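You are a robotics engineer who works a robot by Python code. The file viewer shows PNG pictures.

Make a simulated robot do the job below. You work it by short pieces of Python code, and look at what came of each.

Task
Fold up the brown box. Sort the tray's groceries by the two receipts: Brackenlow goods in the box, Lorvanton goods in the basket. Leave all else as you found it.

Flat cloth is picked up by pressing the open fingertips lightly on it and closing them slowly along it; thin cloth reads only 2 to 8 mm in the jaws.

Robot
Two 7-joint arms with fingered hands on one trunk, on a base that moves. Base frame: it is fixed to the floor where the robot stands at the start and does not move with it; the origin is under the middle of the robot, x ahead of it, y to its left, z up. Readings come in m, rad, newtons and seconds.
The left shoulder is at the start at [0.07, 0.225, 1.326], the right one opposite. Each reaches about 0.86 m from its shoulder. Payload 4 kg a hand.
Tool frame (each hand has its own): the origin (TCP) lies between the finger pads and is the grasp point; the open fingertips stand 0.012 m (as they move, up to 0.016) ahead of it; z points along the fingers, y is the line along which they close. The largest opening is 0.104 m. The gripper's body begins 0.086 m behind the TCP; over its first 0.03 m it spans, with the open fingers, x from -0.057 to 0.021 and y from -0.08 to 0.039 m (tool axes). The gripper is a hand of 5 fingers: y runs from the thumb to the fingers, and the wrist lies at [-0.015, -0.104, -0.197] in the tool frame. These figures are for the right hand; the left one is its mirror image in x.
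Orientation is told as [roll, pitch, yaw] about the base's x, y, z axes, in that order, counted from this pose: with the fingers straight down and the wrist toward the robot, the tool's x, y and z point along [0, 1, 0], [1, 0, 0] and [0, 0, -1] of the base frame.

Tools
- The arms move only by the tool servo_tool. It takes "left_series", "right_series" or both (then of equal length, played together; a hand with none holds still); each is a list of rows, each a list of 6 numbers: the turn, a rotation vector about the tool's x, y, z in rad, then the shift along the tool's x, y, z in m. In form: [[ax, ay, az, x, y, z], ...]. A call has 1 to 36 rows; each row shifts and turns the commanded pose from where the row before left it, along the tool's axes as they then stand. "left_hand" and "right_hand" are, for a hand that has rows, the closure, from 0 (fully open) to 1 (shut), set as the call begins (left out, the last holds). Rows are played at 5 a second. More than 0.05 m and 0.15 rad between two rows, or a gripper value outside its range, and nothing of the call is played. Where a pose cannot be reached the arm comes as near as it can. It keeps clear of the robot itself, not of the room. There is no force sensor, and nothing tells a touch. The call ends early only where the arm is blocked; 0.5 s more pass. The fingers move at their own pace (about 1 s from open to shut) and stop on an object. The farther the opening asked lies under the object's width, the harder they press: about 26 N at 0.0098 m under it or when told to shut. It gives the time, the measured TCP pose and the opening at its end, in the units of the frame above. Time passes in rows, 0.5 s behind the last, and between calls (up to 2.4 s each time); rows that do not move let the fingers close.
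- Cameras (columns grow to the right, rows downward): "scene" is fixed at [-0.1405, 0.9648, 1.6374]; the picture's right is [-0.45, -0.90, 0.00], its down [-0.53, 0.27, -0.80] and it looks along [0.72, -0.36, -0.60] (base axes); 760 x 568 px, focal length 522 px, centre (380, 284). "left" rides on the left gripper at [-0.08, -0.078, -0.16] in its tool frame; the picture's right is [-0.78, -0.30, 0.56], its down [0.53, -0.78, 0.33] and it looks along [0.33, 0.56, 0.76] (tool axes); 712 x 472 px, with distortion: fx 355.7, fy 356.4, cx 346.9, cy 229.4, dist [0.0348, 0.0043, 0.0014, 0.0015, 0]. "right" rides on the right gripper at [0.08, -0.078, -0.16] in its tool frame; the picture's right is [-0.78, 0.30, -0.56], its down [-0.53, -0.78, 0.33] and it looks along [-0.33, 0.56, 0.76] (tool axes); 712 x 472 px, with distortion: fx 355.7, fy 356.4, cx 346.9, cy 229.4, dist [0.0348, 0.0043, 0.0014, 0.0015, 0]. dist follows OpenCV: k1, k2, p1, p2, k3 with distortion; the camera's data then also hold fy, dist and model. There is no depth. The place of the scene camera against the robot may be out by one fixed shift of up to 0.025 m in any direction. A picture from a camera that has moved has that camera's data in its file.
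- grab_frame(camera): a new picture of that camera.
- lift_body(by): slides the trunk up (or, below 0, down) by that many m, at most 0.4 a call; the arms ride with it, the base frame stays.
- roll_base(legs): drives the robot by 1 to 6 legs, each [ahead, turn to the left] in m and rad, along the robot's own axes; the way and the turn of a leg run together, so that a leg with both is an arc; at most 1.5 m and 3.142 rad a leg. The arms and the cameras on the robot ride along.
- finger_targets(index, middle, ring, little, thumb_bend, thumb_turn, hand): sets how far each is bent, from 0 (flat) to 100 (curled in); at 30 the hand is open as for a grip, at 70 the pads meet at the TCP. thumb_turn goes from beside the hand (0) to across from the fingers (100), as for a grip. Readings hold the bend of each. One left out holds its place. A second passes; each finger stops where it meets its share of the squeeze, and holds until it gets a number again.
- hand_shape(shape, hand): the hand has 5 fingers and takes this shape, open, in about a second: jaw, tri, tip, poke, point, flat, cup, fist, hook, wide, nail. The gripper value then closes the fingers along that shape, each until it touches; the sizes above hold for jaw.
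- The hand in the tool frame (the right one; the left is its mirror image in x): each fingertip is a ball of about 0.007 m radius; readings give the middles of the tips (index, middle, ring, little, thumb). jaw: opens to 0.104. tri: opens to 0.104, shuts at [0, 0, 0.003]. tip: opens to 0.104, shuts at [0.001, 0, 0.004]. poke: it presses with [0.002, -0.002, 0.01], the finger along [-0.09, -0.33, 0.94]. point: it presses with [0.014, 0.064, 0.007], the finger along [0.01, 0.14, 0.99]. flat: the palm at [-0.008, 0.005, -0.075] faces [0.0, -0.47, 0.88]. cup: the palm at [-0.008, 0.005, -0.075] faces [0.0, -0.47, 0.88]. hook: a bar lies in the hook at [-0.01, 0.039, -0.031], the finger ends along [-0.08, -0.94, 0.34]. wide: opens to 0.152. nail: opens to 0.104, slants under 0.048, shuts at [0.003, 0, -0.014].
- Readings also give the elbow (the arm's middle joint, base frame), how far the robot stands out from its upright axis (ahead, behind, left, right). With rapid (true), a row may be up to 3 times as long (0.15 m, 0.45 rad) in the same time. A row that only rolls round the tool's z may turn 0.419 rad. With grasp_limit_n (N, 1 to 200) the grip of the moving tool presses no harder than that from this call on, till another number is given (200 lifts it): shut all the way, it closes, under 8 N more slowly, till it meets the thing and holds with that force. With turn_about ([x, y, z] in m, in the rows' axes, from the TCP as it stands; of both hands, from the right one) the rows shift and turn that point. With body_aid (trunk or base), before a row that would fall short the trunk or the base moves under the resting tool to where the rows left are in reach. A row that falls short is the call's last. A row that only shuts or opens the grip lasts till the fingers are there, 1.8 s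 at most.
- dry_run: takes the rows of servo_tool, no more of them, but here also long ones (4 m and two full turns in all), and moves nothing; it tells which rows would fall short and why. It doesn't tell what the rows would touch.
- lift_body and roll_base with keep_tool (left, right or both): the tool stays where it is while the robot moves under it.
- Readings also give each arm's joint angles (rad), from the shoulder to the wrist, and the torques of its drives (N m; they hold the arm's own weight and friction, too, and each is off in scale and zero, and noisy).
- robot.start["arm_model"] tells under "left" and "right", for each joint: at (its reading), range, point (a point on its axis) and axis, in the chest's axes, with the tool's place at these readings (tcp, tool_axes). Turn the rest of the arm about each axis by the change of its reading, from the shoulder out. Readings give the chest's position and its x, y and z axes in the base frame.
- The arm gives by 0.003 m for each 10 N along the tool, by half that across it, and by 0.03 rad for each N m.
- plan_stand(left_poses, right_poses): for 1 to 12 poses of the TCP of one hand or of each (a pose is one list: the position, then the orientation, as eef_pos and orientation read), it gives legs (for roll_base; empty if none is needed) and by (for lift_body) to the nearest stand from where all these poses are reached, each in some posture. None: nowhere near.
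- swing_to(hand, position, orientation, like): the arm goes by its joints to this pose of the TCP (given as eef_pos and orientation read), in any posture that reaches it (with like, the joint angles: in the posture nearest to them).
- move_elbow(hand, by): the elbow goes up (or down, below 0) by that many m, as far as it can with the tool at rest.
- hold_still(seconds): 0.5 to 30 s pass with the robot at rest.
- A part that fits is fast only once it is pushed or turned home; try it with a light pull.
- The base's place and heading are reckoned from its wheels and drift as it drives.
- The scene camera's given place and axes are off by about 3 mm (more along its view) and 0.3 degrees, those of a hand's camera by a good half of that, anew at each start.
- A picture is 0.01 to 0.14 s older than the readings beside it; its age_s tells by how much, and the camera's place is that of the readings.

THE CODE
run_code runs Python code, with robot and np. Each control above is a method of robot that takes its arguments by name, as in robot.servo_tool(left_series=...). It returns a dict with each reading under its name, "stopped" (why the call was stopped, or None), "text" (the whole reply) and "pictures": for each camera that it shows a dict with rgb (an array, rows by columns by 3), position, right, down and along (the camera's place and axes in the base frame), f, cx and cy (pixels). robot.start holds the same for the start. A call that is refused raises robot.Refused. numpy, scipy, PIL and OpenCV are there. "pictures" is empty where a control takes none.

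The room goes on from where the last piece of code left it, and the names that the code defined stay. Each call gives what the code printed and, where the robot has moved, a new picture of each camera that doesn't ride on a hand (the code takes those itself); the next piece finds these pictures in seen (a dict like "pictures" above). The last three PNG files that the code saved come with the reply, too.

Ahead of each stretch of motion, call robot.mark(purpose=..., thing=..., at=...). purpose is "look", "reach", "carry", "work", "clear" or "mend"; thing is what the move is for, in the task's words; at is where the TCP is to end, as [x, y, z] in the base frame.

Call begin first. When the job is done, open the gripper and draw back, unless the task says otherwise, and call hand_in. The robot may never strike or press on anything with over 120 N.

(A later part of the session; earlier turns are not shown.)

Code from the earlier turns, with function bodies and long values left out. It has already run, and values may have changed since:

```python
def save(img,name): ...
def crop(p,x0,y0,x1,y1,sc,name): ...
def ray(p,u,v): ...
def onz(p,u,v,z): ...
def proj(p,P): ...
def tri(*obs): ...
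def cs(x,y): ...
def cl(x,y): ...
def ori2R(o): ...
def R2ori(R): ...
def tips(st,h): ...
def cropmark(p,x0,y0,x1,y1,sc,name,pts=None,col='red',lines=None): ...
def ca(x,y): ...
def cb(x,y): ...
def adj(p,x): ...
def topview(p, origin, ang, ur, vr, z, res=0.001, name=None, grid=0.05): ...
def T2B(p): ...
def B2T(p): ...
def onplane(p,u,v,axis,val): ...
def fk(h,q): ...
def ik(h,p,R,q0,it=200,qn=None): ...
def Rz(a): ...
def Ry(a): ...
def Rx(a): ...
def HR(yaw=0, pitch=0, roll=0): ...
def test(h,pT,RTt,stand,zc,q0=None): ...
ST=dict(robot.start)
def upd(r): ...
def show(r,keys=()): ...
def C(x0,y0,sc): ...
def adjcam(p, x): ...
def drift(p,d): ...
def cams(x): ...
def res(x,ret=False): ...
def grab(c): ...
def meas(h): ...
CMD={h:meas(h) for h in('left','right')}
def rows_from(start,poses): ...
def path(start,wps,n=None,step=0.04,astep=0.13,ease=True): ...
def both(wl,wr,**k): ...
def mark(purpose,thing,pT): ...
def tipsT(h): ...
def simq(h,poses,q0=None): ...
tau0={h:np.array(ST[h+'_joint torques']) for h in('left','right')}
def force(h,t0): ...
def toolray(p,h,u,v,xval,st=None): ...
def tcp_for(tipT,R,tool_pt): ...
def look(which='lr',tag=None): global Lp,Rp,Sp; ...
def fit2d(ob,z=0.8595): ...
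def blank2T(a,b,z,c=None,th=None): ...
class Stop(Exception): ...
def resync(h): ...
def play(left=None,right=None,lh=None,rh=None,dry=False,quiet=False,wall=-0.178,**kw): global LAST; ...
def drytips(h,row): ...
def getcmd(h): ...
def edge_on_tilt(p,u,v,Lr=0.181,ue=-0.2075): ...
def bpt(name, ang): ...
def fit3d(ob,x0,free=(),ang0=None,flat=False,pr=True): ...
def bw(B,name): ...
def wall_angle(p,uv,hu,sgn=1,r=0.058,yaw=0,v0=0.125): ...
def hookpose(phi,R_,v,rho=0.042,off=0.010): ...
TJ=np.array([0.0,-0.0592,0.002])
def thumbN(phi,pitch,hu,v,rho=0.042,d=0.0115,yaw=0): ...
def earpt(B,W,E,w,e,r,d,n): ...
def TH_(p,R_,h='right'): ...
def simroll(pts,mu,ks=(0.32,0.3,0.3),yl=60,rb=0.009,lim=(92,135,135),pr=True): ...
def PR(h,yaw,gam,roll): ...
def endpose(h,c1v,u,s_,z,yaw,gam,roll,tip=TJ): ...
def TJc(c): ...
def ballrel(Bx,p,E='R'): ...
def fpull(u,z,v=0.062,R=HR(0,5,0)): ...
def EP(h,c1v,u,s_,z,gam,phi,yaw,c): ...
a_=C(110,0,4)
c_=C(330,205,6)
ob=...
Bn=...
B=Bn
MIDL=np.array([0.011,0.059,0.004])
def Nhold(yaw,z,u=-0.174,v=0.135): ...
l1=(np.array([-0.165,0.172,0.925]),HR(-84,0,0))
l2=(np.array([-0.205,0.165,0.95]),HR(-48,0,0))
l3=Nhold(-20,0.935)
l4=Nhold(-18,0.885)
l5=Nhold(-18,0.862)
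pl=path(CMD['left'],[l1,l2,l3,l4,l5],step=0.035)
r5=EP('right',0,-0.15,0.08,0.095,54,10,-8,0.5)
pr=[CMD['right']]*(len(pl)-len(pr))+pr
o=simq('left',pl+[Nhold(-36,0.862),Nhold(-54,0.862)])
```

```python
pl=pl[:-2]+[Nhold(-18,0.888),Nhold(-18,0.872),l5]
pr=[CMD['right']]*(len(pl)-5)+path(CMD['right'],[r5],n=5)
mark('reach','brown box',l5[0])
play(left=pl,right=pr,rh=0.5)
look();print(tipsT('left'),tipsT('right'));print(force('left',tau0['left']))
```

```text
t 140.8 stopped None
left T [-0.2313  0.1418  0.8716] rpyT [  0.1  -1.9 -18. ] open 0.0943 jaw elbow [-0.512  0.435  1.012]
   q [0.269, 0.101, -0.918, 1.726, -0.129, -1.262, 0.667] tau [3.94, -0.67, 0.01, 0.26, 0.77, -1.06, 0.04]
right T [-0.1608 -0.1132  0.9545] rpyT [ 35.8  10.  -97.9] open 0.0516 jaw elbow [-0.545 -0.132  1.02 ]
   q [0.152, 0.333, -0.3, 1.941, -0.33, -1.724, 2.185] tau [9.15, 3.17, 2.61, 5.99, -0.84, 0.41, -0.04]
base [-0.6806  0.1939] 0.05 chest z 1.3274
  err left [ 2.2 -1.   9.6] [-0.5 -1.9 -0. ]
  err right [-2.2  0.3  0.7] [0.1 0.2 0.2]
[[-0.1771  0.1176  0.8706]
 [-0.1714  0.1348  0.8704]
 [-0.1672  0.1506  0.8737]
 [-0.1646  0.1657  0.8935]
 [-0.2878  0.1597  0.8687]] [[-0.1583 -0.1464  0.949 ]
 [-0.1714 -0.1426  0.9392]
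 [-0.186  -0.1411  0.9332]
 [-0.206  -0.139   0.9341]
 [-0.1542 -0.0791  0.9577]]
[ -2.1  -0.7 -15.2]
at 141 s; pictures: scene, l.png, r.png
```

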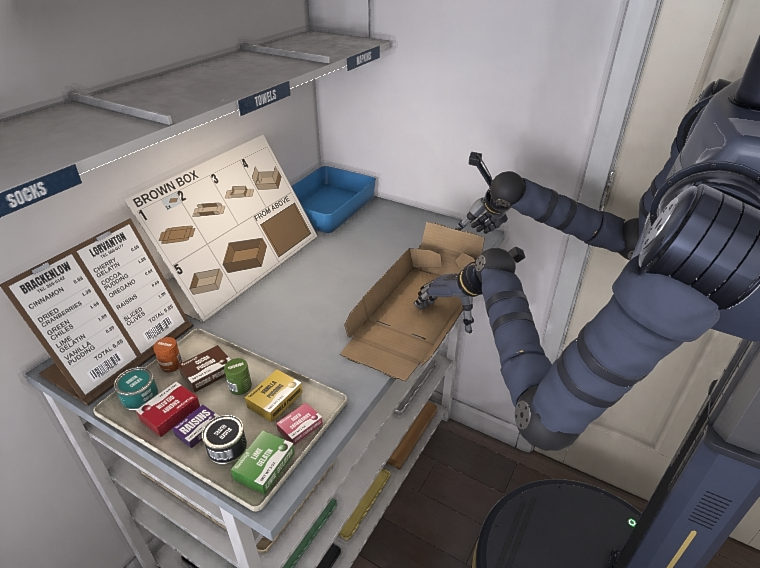

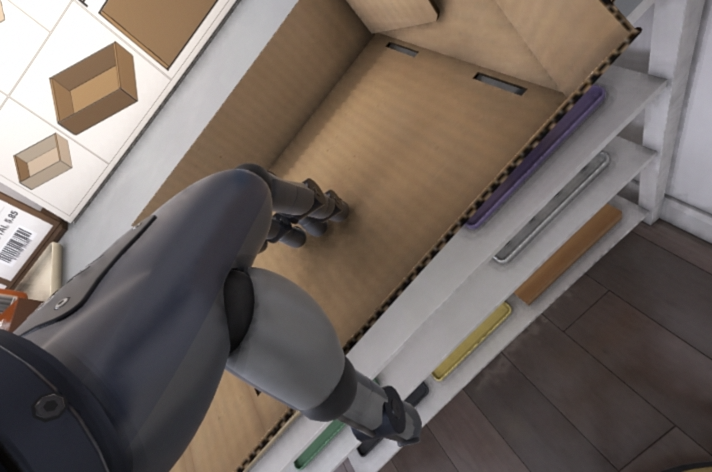

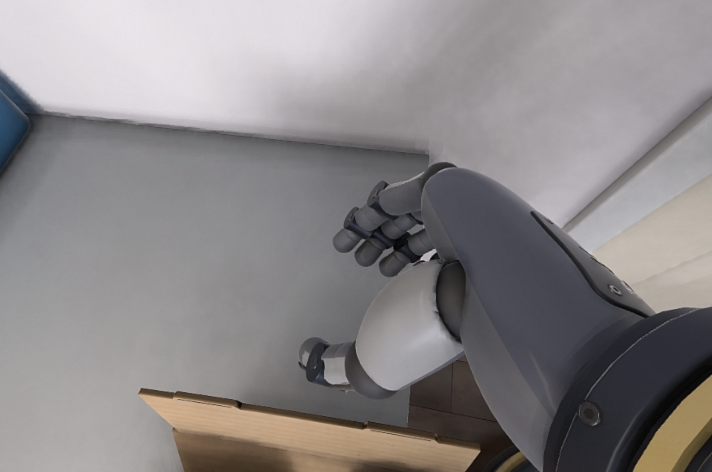

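```python
mark('work','brown box',Nhold(-48,0.861)[0])
play(left=[Nhold(y,0.861) for y in(-23,-30,-37,-44,-48)])
look();print(tipsT('left'));print(force('left',tau0['left']))
crop(Sp,330,205,500,385,6,'c.png')
```

```text
t 142.3 stopped None
left T [-0.2191  0.1688  0.872 ] rpyT [  0.6  -2.6 -47.3] open 0.0938 jaw elbow [-0.468  0.51   1.04 ]
   q [0.419, 0.325, -0.953, 1.724, 0.415, -1.019, 0.159] tau [4.81, 1.46, -1.2, 0.25, 0.61, -1.35, -0.02]
right T [-0.1593 -0.1138  0.9532] rpyT [ 35.8  10.  -97.9] open 0.0516 jaw elbow [-0.545 -0.132  1.018]
   q [0.152, 0.333, -0.3, 1.939, -0.33, -1.724, 2.185] tau [9.44, 3.74, 2.54, 6.28, -0.84, 0.27, -0.08]
base [-0.6806  0.1939] 0.05 chest z 1.3271
  err left [ 2.6 -2.7 11. ] [-1.6 -2.2  0.7]
  err right [-0.8 -0.2 -0.6] [0.1 0.2 0.2]
[[-0.1836  0.1212  0.8716]
 [-0.1694  0.1329  0.8712]
 [-0.1589  0.1452  0.8751]
 [-0.1495  0.1572  0.8949]
 [-0.2602  0.2113  0.8685]]
[ -0.6  -4.  -21.2]
at 142 s; pictures: scene, l.png, r.png, c.png
```

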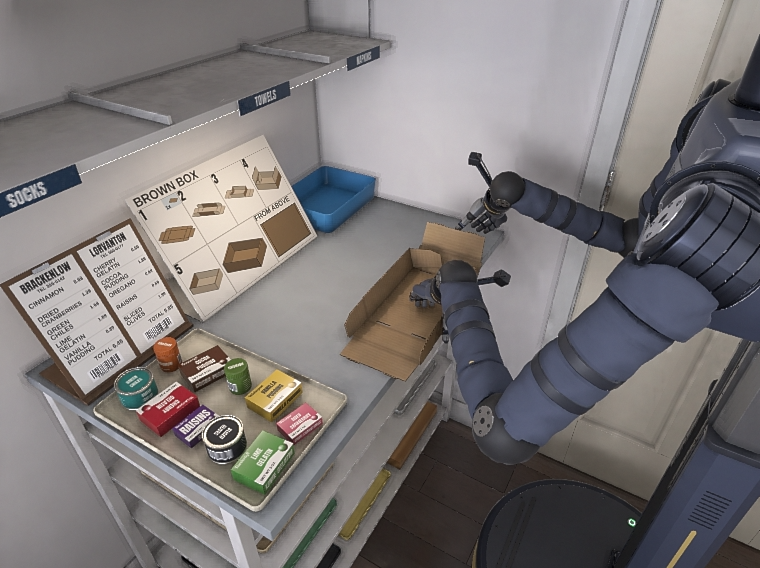

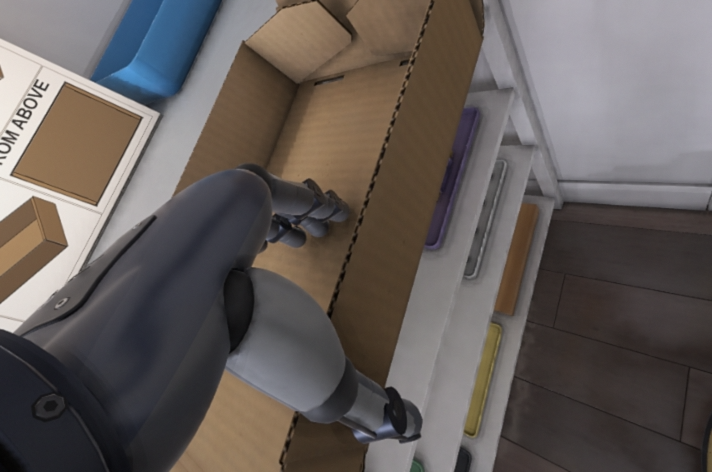

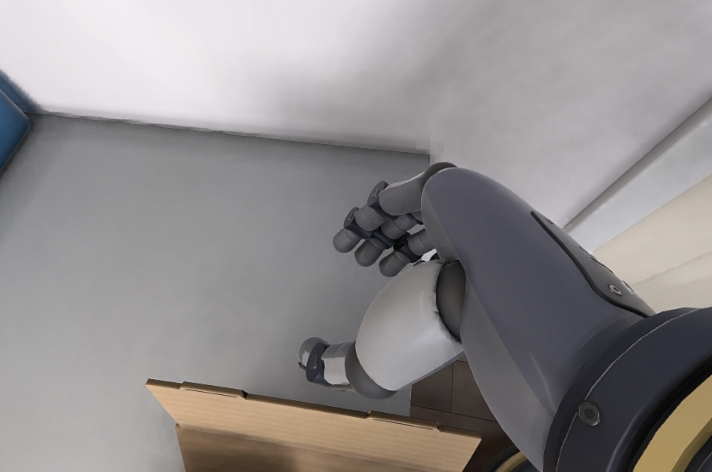

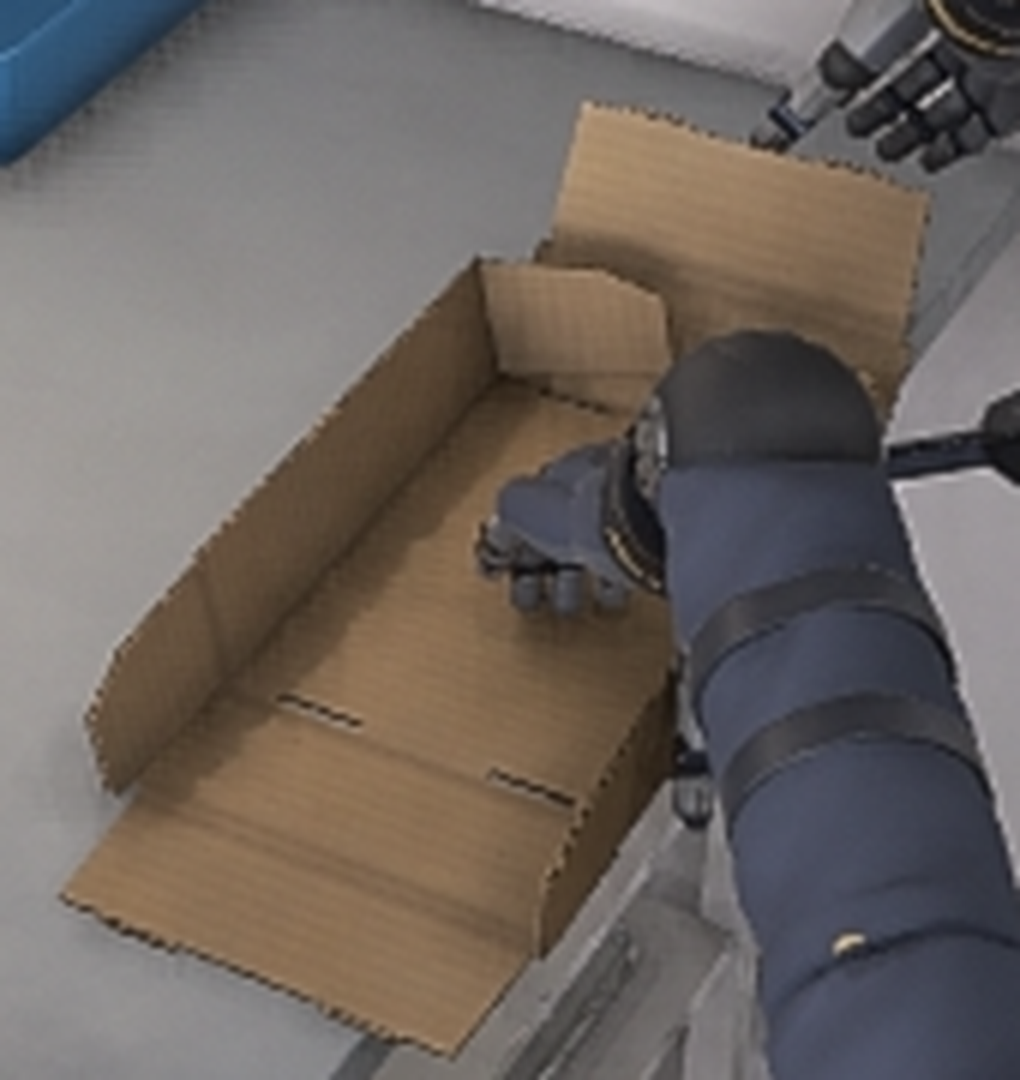

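```python
c_=C(330,205,6)
ob=[('wFR',Lp,(244,41)),('rootFR',Lp,(298,83)),('tFR',Lp,(316,1)),('bFR',Lp,(351,37)),('sFR',Lp,(329,78)),('eFR',Rp,(148,381)),('eNR',Rp,(481,436)),
('wFR',Sp,c_(478,260)),('eFR',Sp,c_(585,103)),('eNR',Sp,c_(928,197)),('tFR',Sp,c_(662,297)),('eFL',Sp,c_(62,895)),('eNL',Sp,c_(455,1052)),('tFL',Sp,c_(88,715)),('wFL',Sp,c_(200,555)),('rootFR',Sp,c_(500,377)),('tNL',Sp,c_(540,895)),('bNL',Sp,c_(540,955))]
Bn=fit3d(ob,np.r_[Bn['c'],0,0,1],free=('F','N','FR','R','R3','L','FL'),ang0=dict(F=78,N=90,NR=80,FR=80,R=50,R2=8,R3=8),flat=True)
for uv in[(431,5),(405,80),(370,185),(333,300),(283,462)]:
    p=B2T(onz(Lp,uv[0],uv[1],0.8595+0.058));q=Bn['R'].T@(p-Bn['c']);print(p.round(4),'N angle',np.degrees(np.arccos((-q[0]-0.083)/0.058)).round(1))
print(bw(Bn,'eFR'),bw(Bn,'eNR'),bw(Bn,'oFR'))
for h in('right',):
    m=meas(h);print([(m[1].T@(t-m[0])).round(4) for t in tipsT(h)])
```

```text
c [-0.1584  0.1173  0.8619] rpy [-0.  -0.2  1.3] {'F': 77.1, 'N': 90.5, 'NR': 80.0, 'FR': 84.0, 'R': 42.6, 'R2': 8.0, 'R3': 33.1, 'L': 1.7, 'FL': -0.6} res px [1.9 2.3 2.4 2.3 2.5 1.1 0.9 2.1 0.4 0.7 0.4 0.7 0.5 1.5 1.7 1.6 0.2 1.2]
[-0.2379  0.0308  0.9175] N angle 91.6
[-0.2379  0.0725  0.9175] N angle 92.6
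[-0.2386  0.1255  0.9175] N angle 93.1
[-0.2399  0.1762  0.9175] N angle 93.0
[-0.242   0.2346  0.9175] N angle 92.2
[-0.0791 -0.0556  0.9637] [-0.2301 -0.0591  0.9633] [-0.0717 -0.0443  0.9029]
[array([0.0058, 0.033 , 0.0039]), array([-0.011 ,  0.0328,  0.0041]), array([-0.0263,  0.0343,  0.0002]), array([-0.042 ,  0.0348, -0.0123]), array([-0.0002, -0.0347,  0.0034])]
at 142 s; pictures: none, as the robot has not moved
```

```python
B=Bn;B['c'][2]=0.8595
cv=-0.001
pts=[(0.06,0.096,10,-8),(0.037,0.103,12,-8),(0.012,0.108,15,-7),(-0.014,0.106,18,-5),(-0.036,0.096,20,-3)]
wps=[EP('right',cv,-0.15,s,z,54,phi,yaw,0.5) for s,z,phi,yaw in pts]
mark('work','brown box',wps[-1][0])
play(right=path(CMD['right'],wps,n=8))
look();print(tipsT('right'),ST['right_bend']);crop(Sp,330,205,500,385,6,'c.png')
```

```text
t 144.5 stopped None
left T [-0.2181  0.171   0.8709] rpyT [  0.5  -2.5 -47.2] open 0.092 jaw elbow [-0.468  0.51   1.04 ]
   q [0.419, 0.326, -0.951, 1.723, 0.421, -1.018, 0.159] tau [4.54, 0.62, -2.2, 0.75, 0.88, -1.72, -0.07]
right T [-0.1553  0.0007  0.9501] rpyT [ 36.2  19.9 -93.2] open 0.0509 jaw elbow [-0.532 -0.082  1.011]
   q [0.185, 0.178, -0.421, 1.937, -0.316, -1.733, 2.26] tau [8.25, -1.4, 0.48, 6.49, 0.02, 0.59, -0.22]
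base [-0.6806  0.1939] -0.07 chest z 1.3263
  err left [ 3.6 -0.5  9.9] [-1.5 -2.1  0.8]
  err right [ 0.3 -0.8  1.3] [-0.1 -0.1 -0.3]
[[-0.1501 -0.0308  0.9391]
 [-0.1633 -0.0264  0.9297]
 [-0.1779 -0.025   0.9237]
 [-0.198  -0.0246  0.9243]
 [-0.1508  0.0314  0.9586]] [50.0, 50.0, 50.0, 50.0, 54.0, 100.0]
at 145 s; pictures: scene, l.png, r.png, c.png
```

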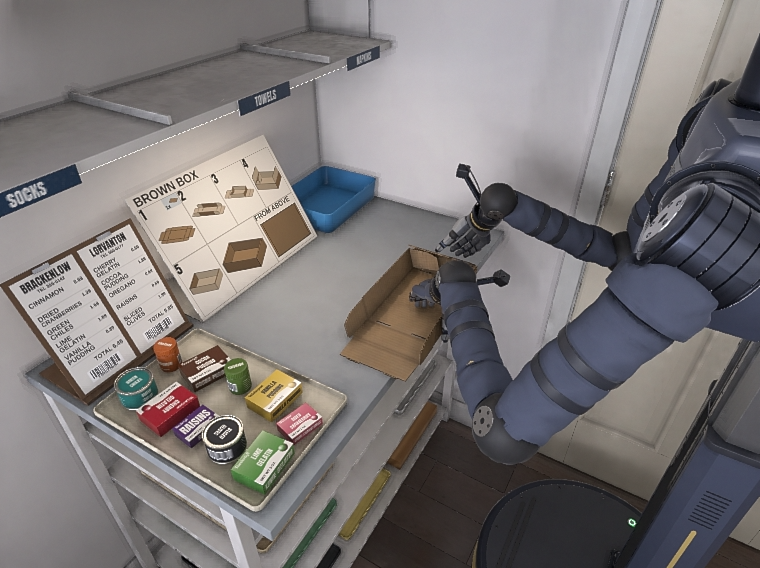

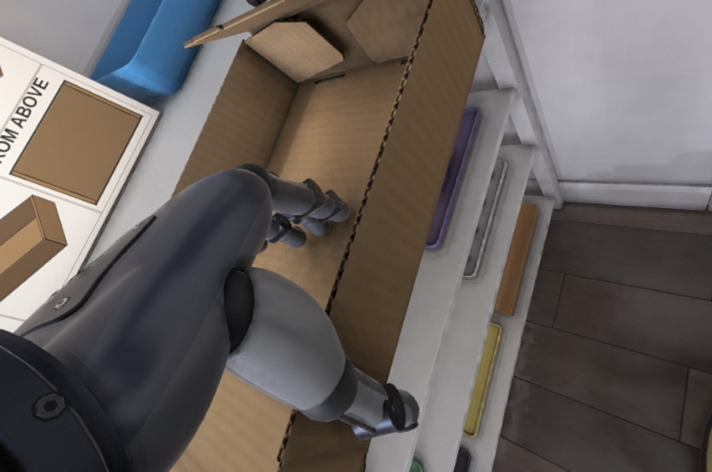

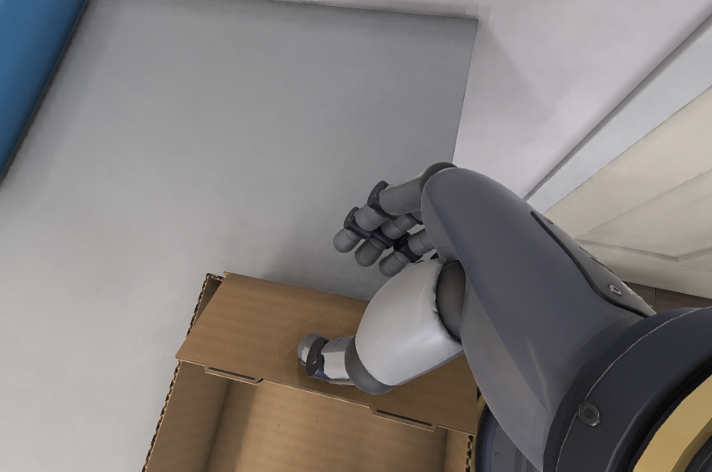

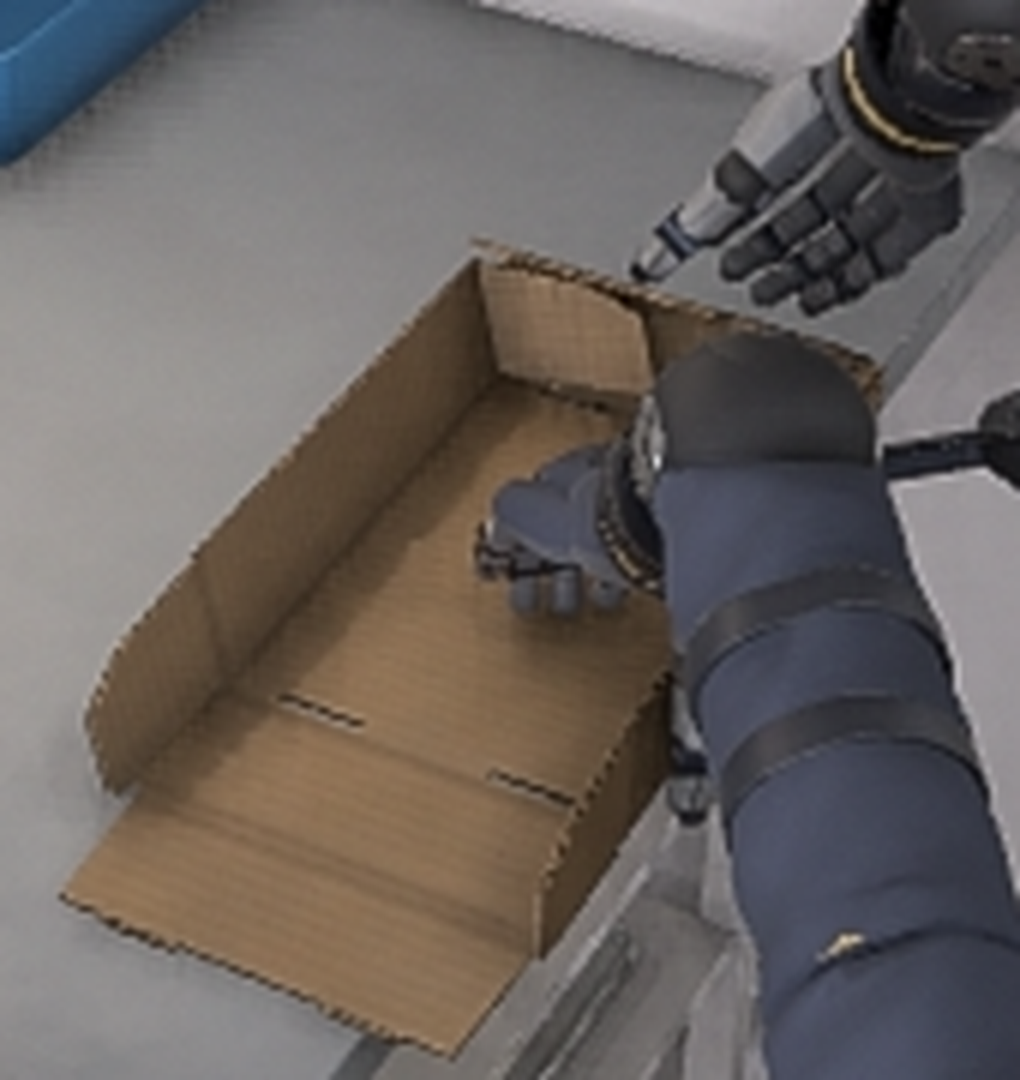

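```python
ob=[('wFR',Lp,(245,41)),('rootFR',Lp,(299,83)),('tFR',Lp,(306,22)),('bFR',Lp,(342,57)),('sFR',Lp,(330,78)),('eFR',Lp,(185,45)),('eFR',Rp,(176,357)),('oFR',Rp,(224,272)),('wFR',Rp,(207,274)),
('wFR',Sp,c_(478,260)),('eFR',Sp,c_(472,240)),('tFR',Sp,c_(640,315)),('eFL',Sp,c_(62,895)),('eNL',Sp,c_(455,1052)),('tFL',Sp,c_(88,715)),('wFL',Sp,c_(200,555)),('rootFR',Sp,c_(500,377)),('tNL',Sp,c_(537,895))]
Bn=fit3d(ob,np.r_[Bn['c'],0,0,1],free=('F','N','FR','R','R2','R3','L','FL'),ang0=dict(F=78,N=90,NR=90,FR=90,R=90,R2=25,R3=25),flat=True)
ballrel(Bn,tipsT('right')[4]);print(bw(Bn,'oFR'),bw(Bn,'cFR'),bw(Bn,'eFR'));print(tipsT('left'),ST['left_bend'])
crop(Rp,160,250,500,450,3,'b.png')
```

```text
c [-0.1598  0.1197  0.8609] rpy [0.3 0.2 1.7] {'F': 76.8, 'N': 94.9, 'NR': 90.0, 'FR': 97.3, 'R': 90.5, 'R2': 27.4, 'R3': 29.3, 'L': 3.0, 'FL': -1.4} res px [2.7 1.3 2.3 2.2 2.2 0.6 1.2 0.3 2.5 0.9 0.1 1.1 0.3 0.5 2.7 2.2 0.6 0. ]
a 0.006 s,z [-0.0316  0.0982] fold [-0.0043  0.0671] psi 147.2 d 0.0398 off 0.0114
[-0.0731  0.0029  0.9199] [-0.1119  0.0099  0.9236] [-0.0819  0.0524  0.9571]
[[-0.1826  0.1235  0.8704]
 [-0.1691  0.1346  0.8693]
 [-0.1579  0.1475  0.8738]
 [-0.1485  0.1594  0.8937]
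 [-0.2563  0.2104  0.8668]] [30.0, 30.0, 30.0, 30.0, 38.0, 97.0]
at 145 s; pictures: b.png
```

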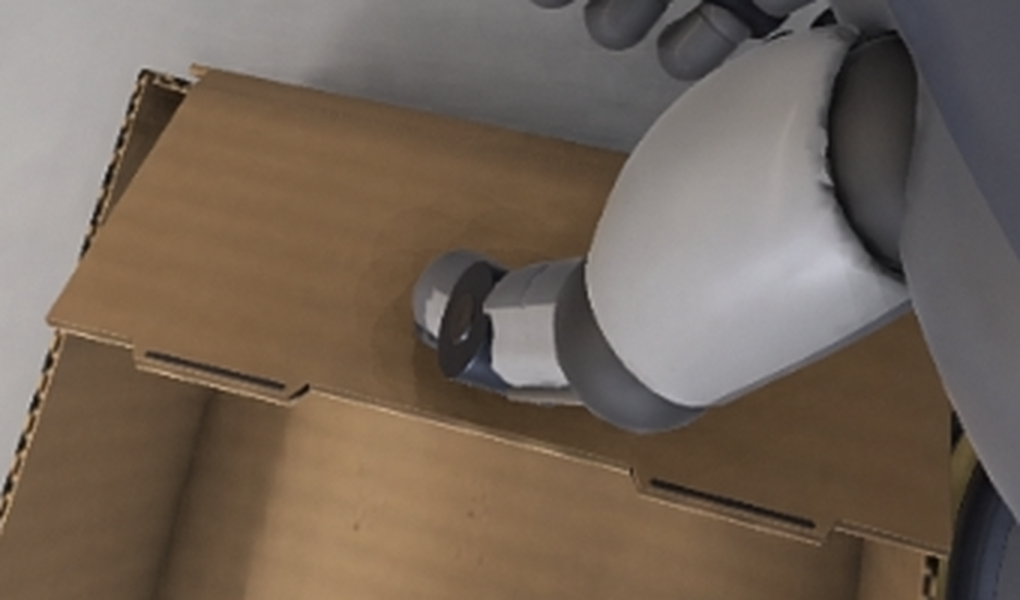

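```python
cv=-0.0005
pts=[(-0.044,0.085,20,-2),(-0.0495,0.072,19,-1),(-0.0505,0.056,15,0)]
wps=[EP('right',cv,-0.15,s,z,55,phi,yaw,0.5) for s,z,phi,yaw in pts]
mark('work','brown box',wps[-1][0])
play(right=path(CMD['right'],wps,n=4))
look();print(tipsT('right'),ST['right_bend']);crop(Sp,330,205,500,385,6,'c.png')
```

```text
t 145.9 stopped None
left T [-0.2184  0.171   0.8709] rpyT [  0.6  -2.8 -47.4] open 0.092 jaw elbow [-0.468  0.51   1.04 ]
   q [0.419, 0.326, -0.951, 1.723, 0.422, -1.018, 0.155] tau [4.98, 1.03, -1.55, 0.23, 0.68, -2.0, -0.04]
right T [-0.1541  0.0168  0.9138] rpyT [ 34.8  15.4 -90.2] open 0.0548 jaw elbow [-0.527 -0.091  1.012]
   q [0.213, 0.225, -0.56, 1.827, -0.326, -1.684, 2.335] tau [8.13, 0.35, 1.7, 5.4, -0.55, -0.14, -0.2]
base [-0.6806  0.1939] 0.05 chest z 1.3261
  err left [ 3.2 -0.5  9.9] [-1.6 -2.3  0.6]
  err right [-0.3  1.   2. ] [ 0.4  0.2 -0.2]
[[-0.1472 -0.0151  0.9051]
 [-0.1609 -0.0122  0.8958]
 [-0.1756 -0.0122  0.89  ]
 [-0.1957 -0.0129  0.8912]
 [-0.1522  0.0535  0.9215]] [50.0, 50.0, 50.0, 50.0, 48.0, 100.0]
at 146 s; pictures: scene, l.png, r.png, c.png
```

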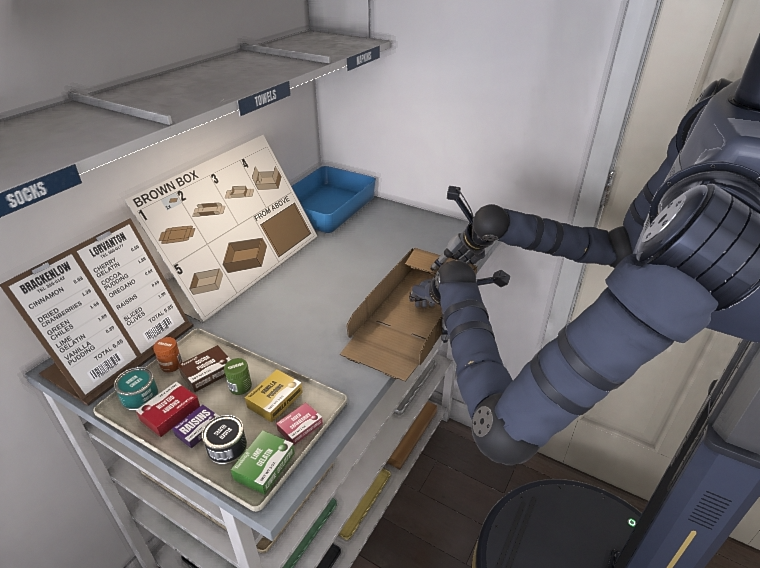

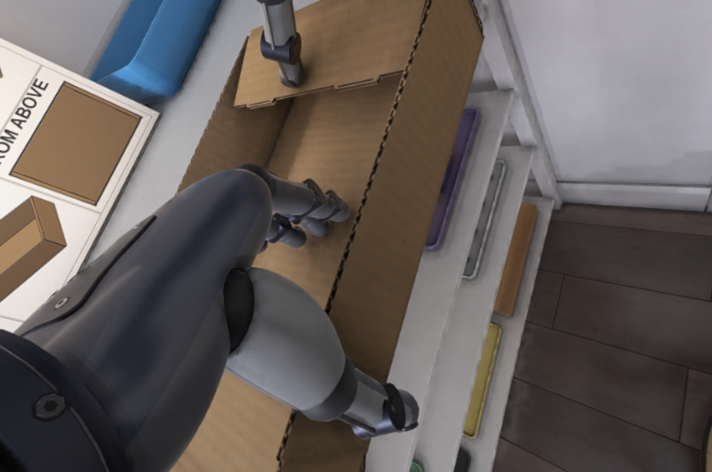

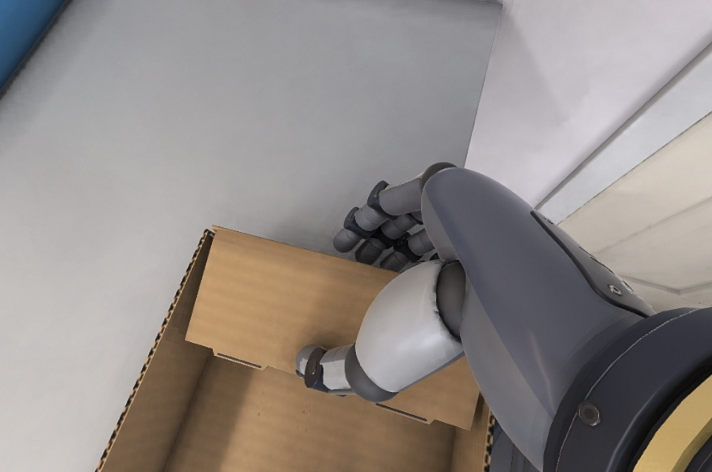

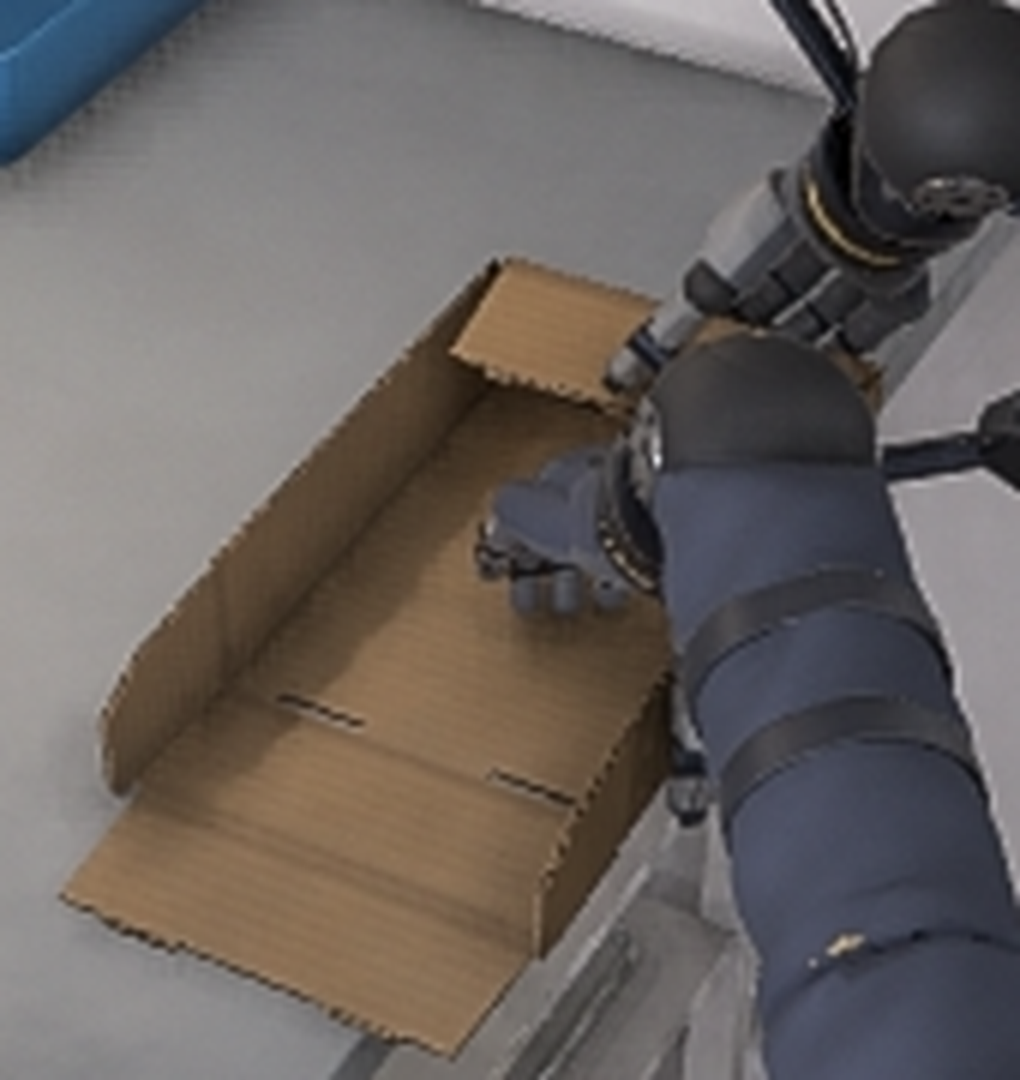

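```python
ob=[('wFR',Lp,(248,38)),('eFR',Lp,(234,106)),('eFR',Rp,(186,340)),('eNR',Rp,(471,431)),('oFR',Rp,(213,226)),('wFR',Rp,(206,230)),
('wFR',Sp,c_(497,262)),('eFR',Sp,c_(453,353)),('eFL',Sp,c_(62,895)),('eNL',Sp,c_(455,1052)),('tFL',Sp,c_(102,715)),('wFL',Sp,c_(217,560)),('tNL',Sp,c_(537,895))]
Bn=fit3d(ob,np.r_[Bn['c'],0,0,1],free=('F','N','R','R2','R3','L'),ang0=dict(F=84,N=90,NR=90,FR=90,R=90,R2=55,R3=55),flat=True)
ballrel(Bn,tipsT('right')[4]);print(bw(Bn,'oFR'),bw(Bn,'cFR'),bw(Bn,'eFR'));print(force('right',tau0['right']))
crop(Rp,160,210,500,450,3,'b.png');crop(Lp,200,0,450,150,4,'a.png')
```

```text
c [-0.1592  0.1216  0.8607] rpy [ 0.6 -0.4  1.3] {'F': 86.8, 'N': 91.8, 'NR': 90.0, 'FR': 90.0, 'R': 90.3, 'R2': 76.5, 'R3': 24.7, 'L': 2.9} res px [1.4 2.  1.1 2.6 1.5 2.1 0.3 0.2 1.7 1.2 2.9 1.6 0.9]
a 0.0059 s,z [-0.0519  0.0615] fold [-0.0081  0.0618] psi 191.6 d 0.0429 off 0.0084
[-0.0739  0.0037  0.92  ] [-0.1234  0.0043  0.9156] [-0.0828  0.0653  0.9114]
[ 4.  2. -0.]
at 146 s; pictures: b.png, a.png
```

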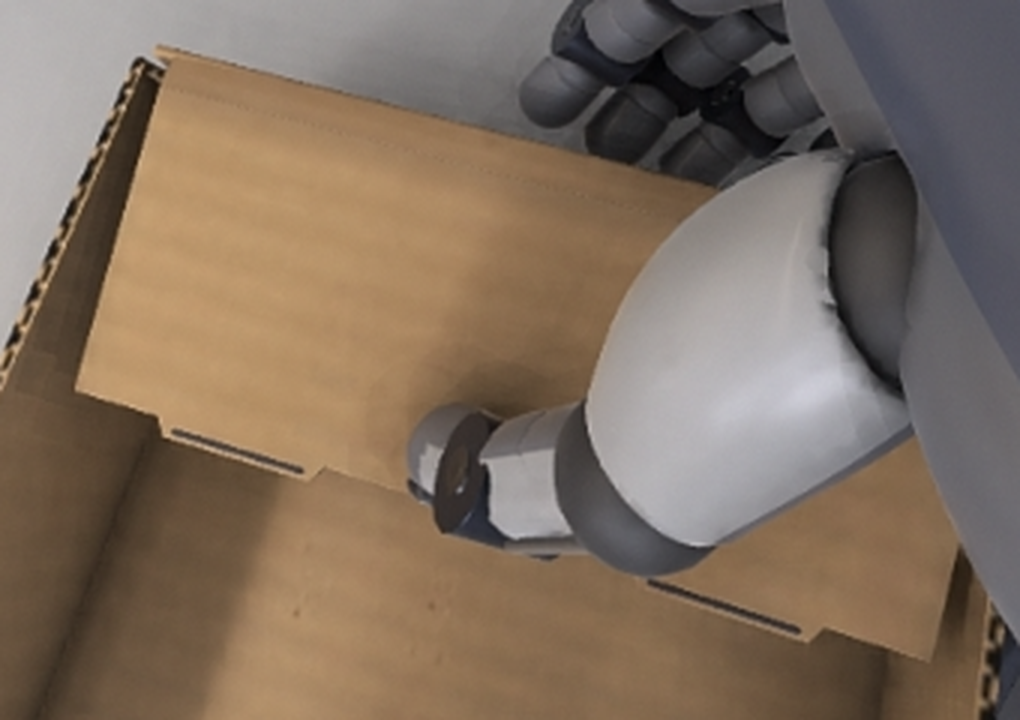

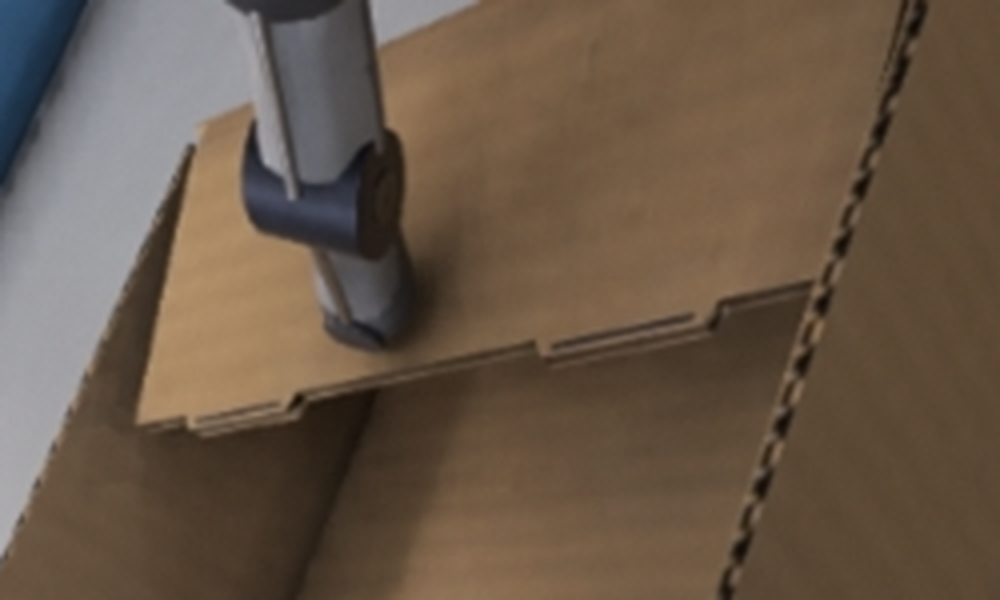

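```python
cv=0.0015
wps=[EP('right',cv,-0.15,-0.0435,0.037,56,6,3,0.63)]
mark('work','brown box',wps[-1][0])
play(right=path(CMD['right'],wps,n=3),rh=0.63)
look();print(tipsT('right'),ST['right_bend'])
```

```text
t 147.2 stopped None
left T [-0.2182  0.1708  0.8711] rpyT [  0.6  -2.8 -47.4] open 0.092 jaw elbow [-0.468  0.51   1.04 ]
   q [0.421, 0.326, -0.951, 1.723, 0.422, -1.016, 0.155] tau [3.58, 1.91, -1.71, 1.13, 0.79, -1.86, -0.02]
right T [-0.153   0.0172  0.9018] rpyT [ 34.    5.7 -87. ] open 0.0427 jaw elbow [-0.518 -0.093  1.021]
   q [0.239, 0.225, -0.654, 1.749, -0.44, -1.691, 2.299] tau [8.94, -0.09, 1.77, 5.07, -0.67, -0.22, -0.17]
base [-0.6806  0.1939] 0.05 chest z 1.3261
  err left [ 3.4 -0.7 10.1] [-1.6 -2.3  0.6]
  err right [-0.9 -0.   3. ] [-0.3 -0.  -0. ]
[[-0.144  -0.0084  0.8997]
 [-0.1579 -0.0085  0.889 ]
 [-0.1742 -0.0092  0.884 ]
 [-0.1942 -0.008   0.8851]
 [-0.1518  0.048   0.9033]] [56.0, 55.0, 55.0, 58.0, 52.0, 100.0]
at 147 s; pictures: scene, l.png, r.png
```

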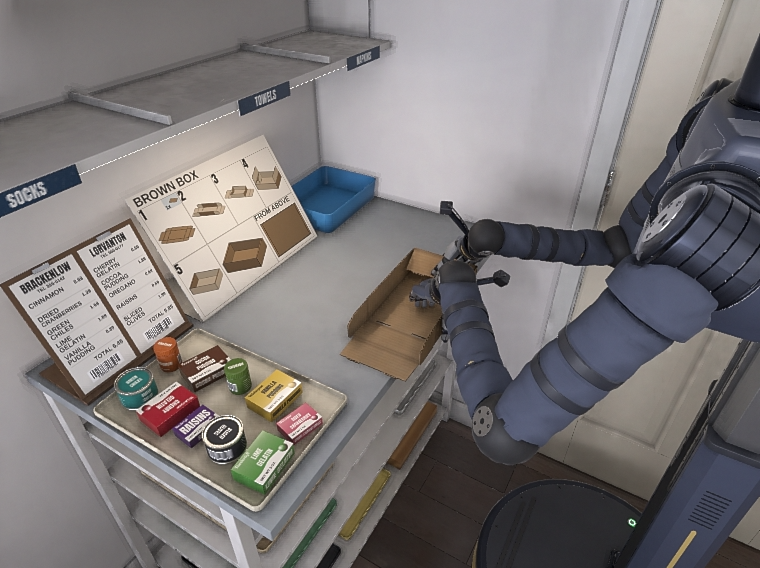

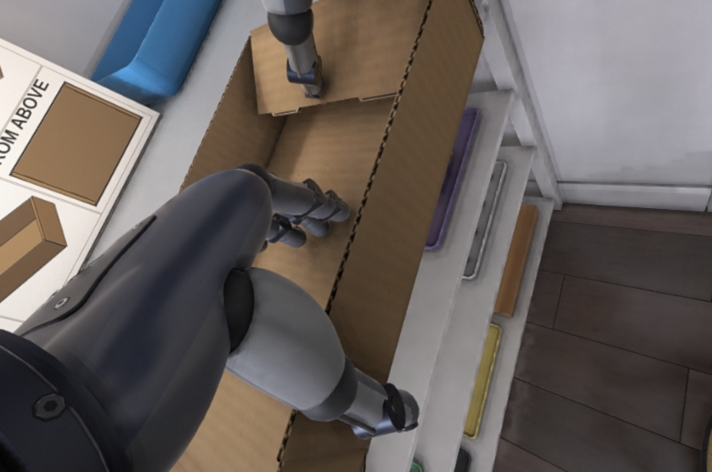

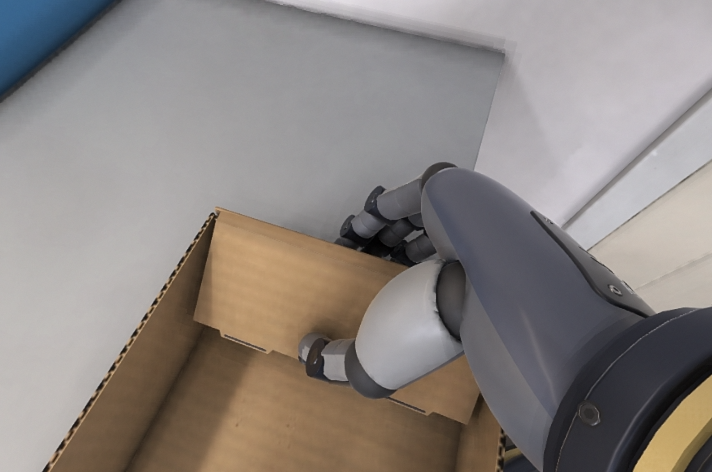

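```python
wps=[EP('right',cv,-0.15,-0.030,0.027,56,1,4,0.78)]
mark('work','brown box',wps[-1][0])
play(right=path(CMD['right'],wps,n=2),rh=0.78)
look();print(tipsT('right'),ST['right_bend']);crop(Lp,200,0,450,150,4,'a.png')
```

```text
t 148.1 stopped None
left T [-0.2181  0.1709  0.8708] rpyT [  0.6  -2.8 -47.4] open 0.092 jaw elbow [-0.468  0.51   1.04 ]
   q [0.419, 0.326, -0.951, 1.723, 0.421, -1.016, 0.157] tau [4.85, 1.05, -1.69, 0.66, 0.73, -2.21, -0.07]
right T [-0.1518  0.0134  0.8931] rpyT [ 34.    1.  -85.8] open 0.0379 jaw elbow [-0.518 -0.091  1.016]
   q [0.244, 0.229, -0.696, 1.705, -0.504, -1.682, 2.299] tau [8.85, 1.33, 2.69, 5.07, -0.88, -0.36, -0.15]
base [-0.6806  0.1939] 0.05 chest z 1.3259
  err left [ 3.5 -0.6  9.8] [-1.6 -2.3  0.6]
  err right [-0.1  1.6  2.5] [-0.  -0.   0.2]
[[-0.143  -0.0085  0.8926]
 [-0.1573 -0.0109  0.8842]
 [-0.1731 -0.0132  0.8776]
 [-0.1922 -0.0131  0.8785]
 [-0.1519  0.0405  0.892 ]] [59.0, 58.0, 57.0, 59.0, 52.0, 100.0]
at 148 s; pictures: scene, l.png, r.png, a.png
```

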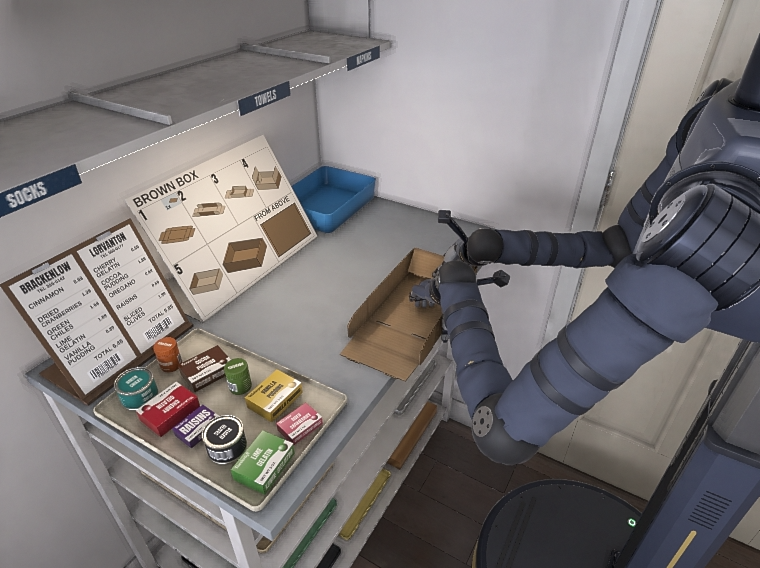

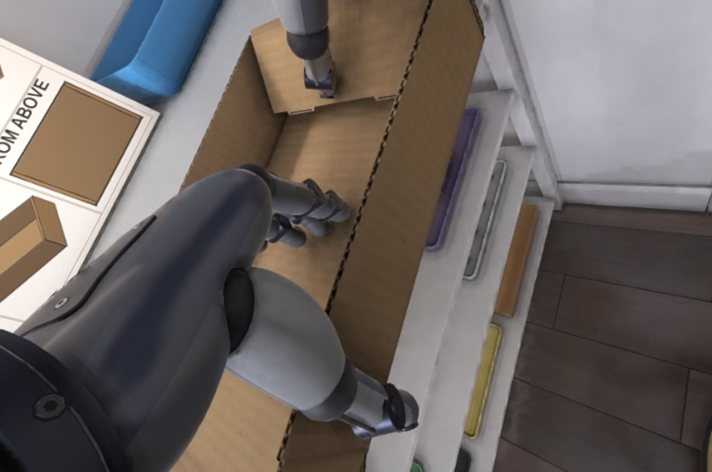

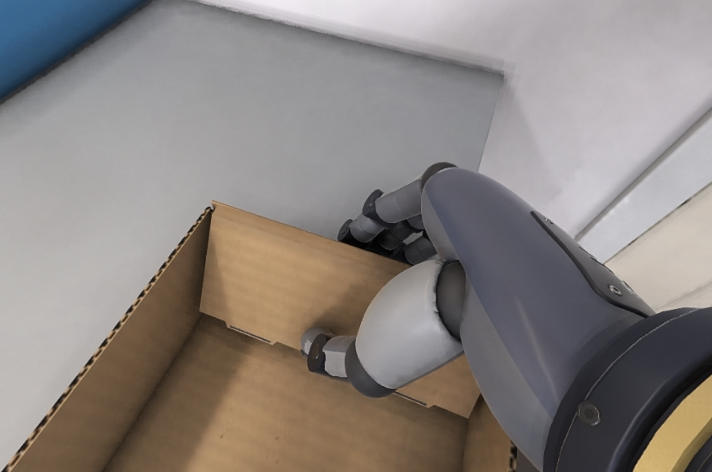

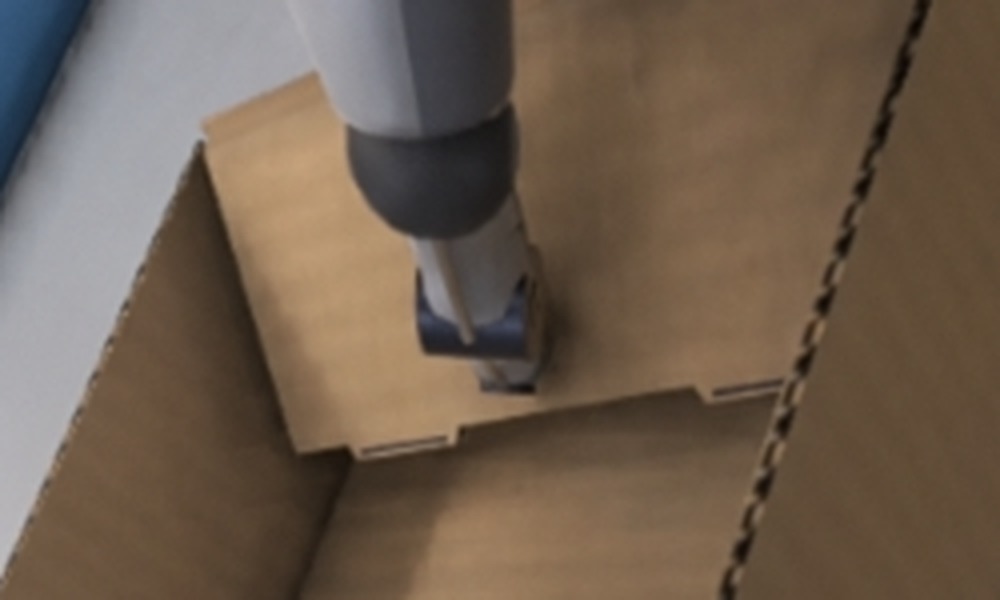

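```python
r=robot.grab_frame(camera='left');print(r['text'][:1500])
ob=[('wFR',Lp,(249,36)),('eFR',Lp,(274,113)),('oFR',Lp,(250,31)),('eFR',Rp,(200,311)),('eNR',Rp,(469,418)),('oFR',Rp,(213,202)),('wFR',Rp,(209,208)),
('eFL',Sp,c_(62,895)),('eNL',Sp,c_(455,1052)),('tNL',Sp,c_(537,895))]
Bn=fit3d(ob,np.r_[Bn['c'],0,0,1],free=('F','N','R','R2','R3','L'),ang0=dict(F=88,N=90,NR=90,FR=90,R=88,R2=85,R3=55),flat=True)
ballrel(Bn,tipsT('right')[4]);print(bw(Bn,'oFR'),bw(Bn,'cFR'),bw(Bn,'eFR'))
crop(Rp,160,170,520,450,3,'b.png');crop(Sp,390,220,500,330,9,'c.png')
```

```text
taken
c [-0.1589  0.1205  0.8599] rpy [ 0.1 -0.5  1.5] {'F': 89.7, 'N': 93.7, 'NR': 90.0, 'FR': 90.0, 'R': 88.9, 'R2': 107.0, 'R3': 30.3, 'L': 3.8} res px [2.1 1.3 1.5 0.  1.8 2.1 1.4 1.1 0.6 1.4]
a 0.0052 s,z [-0.0394  0.0322] fold [-0.0065  0.0578] psi 226.3 d 0.0412 off 0.0061
[-0.0732  0.0019  0.9204] [-0.1254  0.0037  0.9132] [-0.0816  0.0475  0.8785]
at 150 s; pictures: b.png, c.png
```

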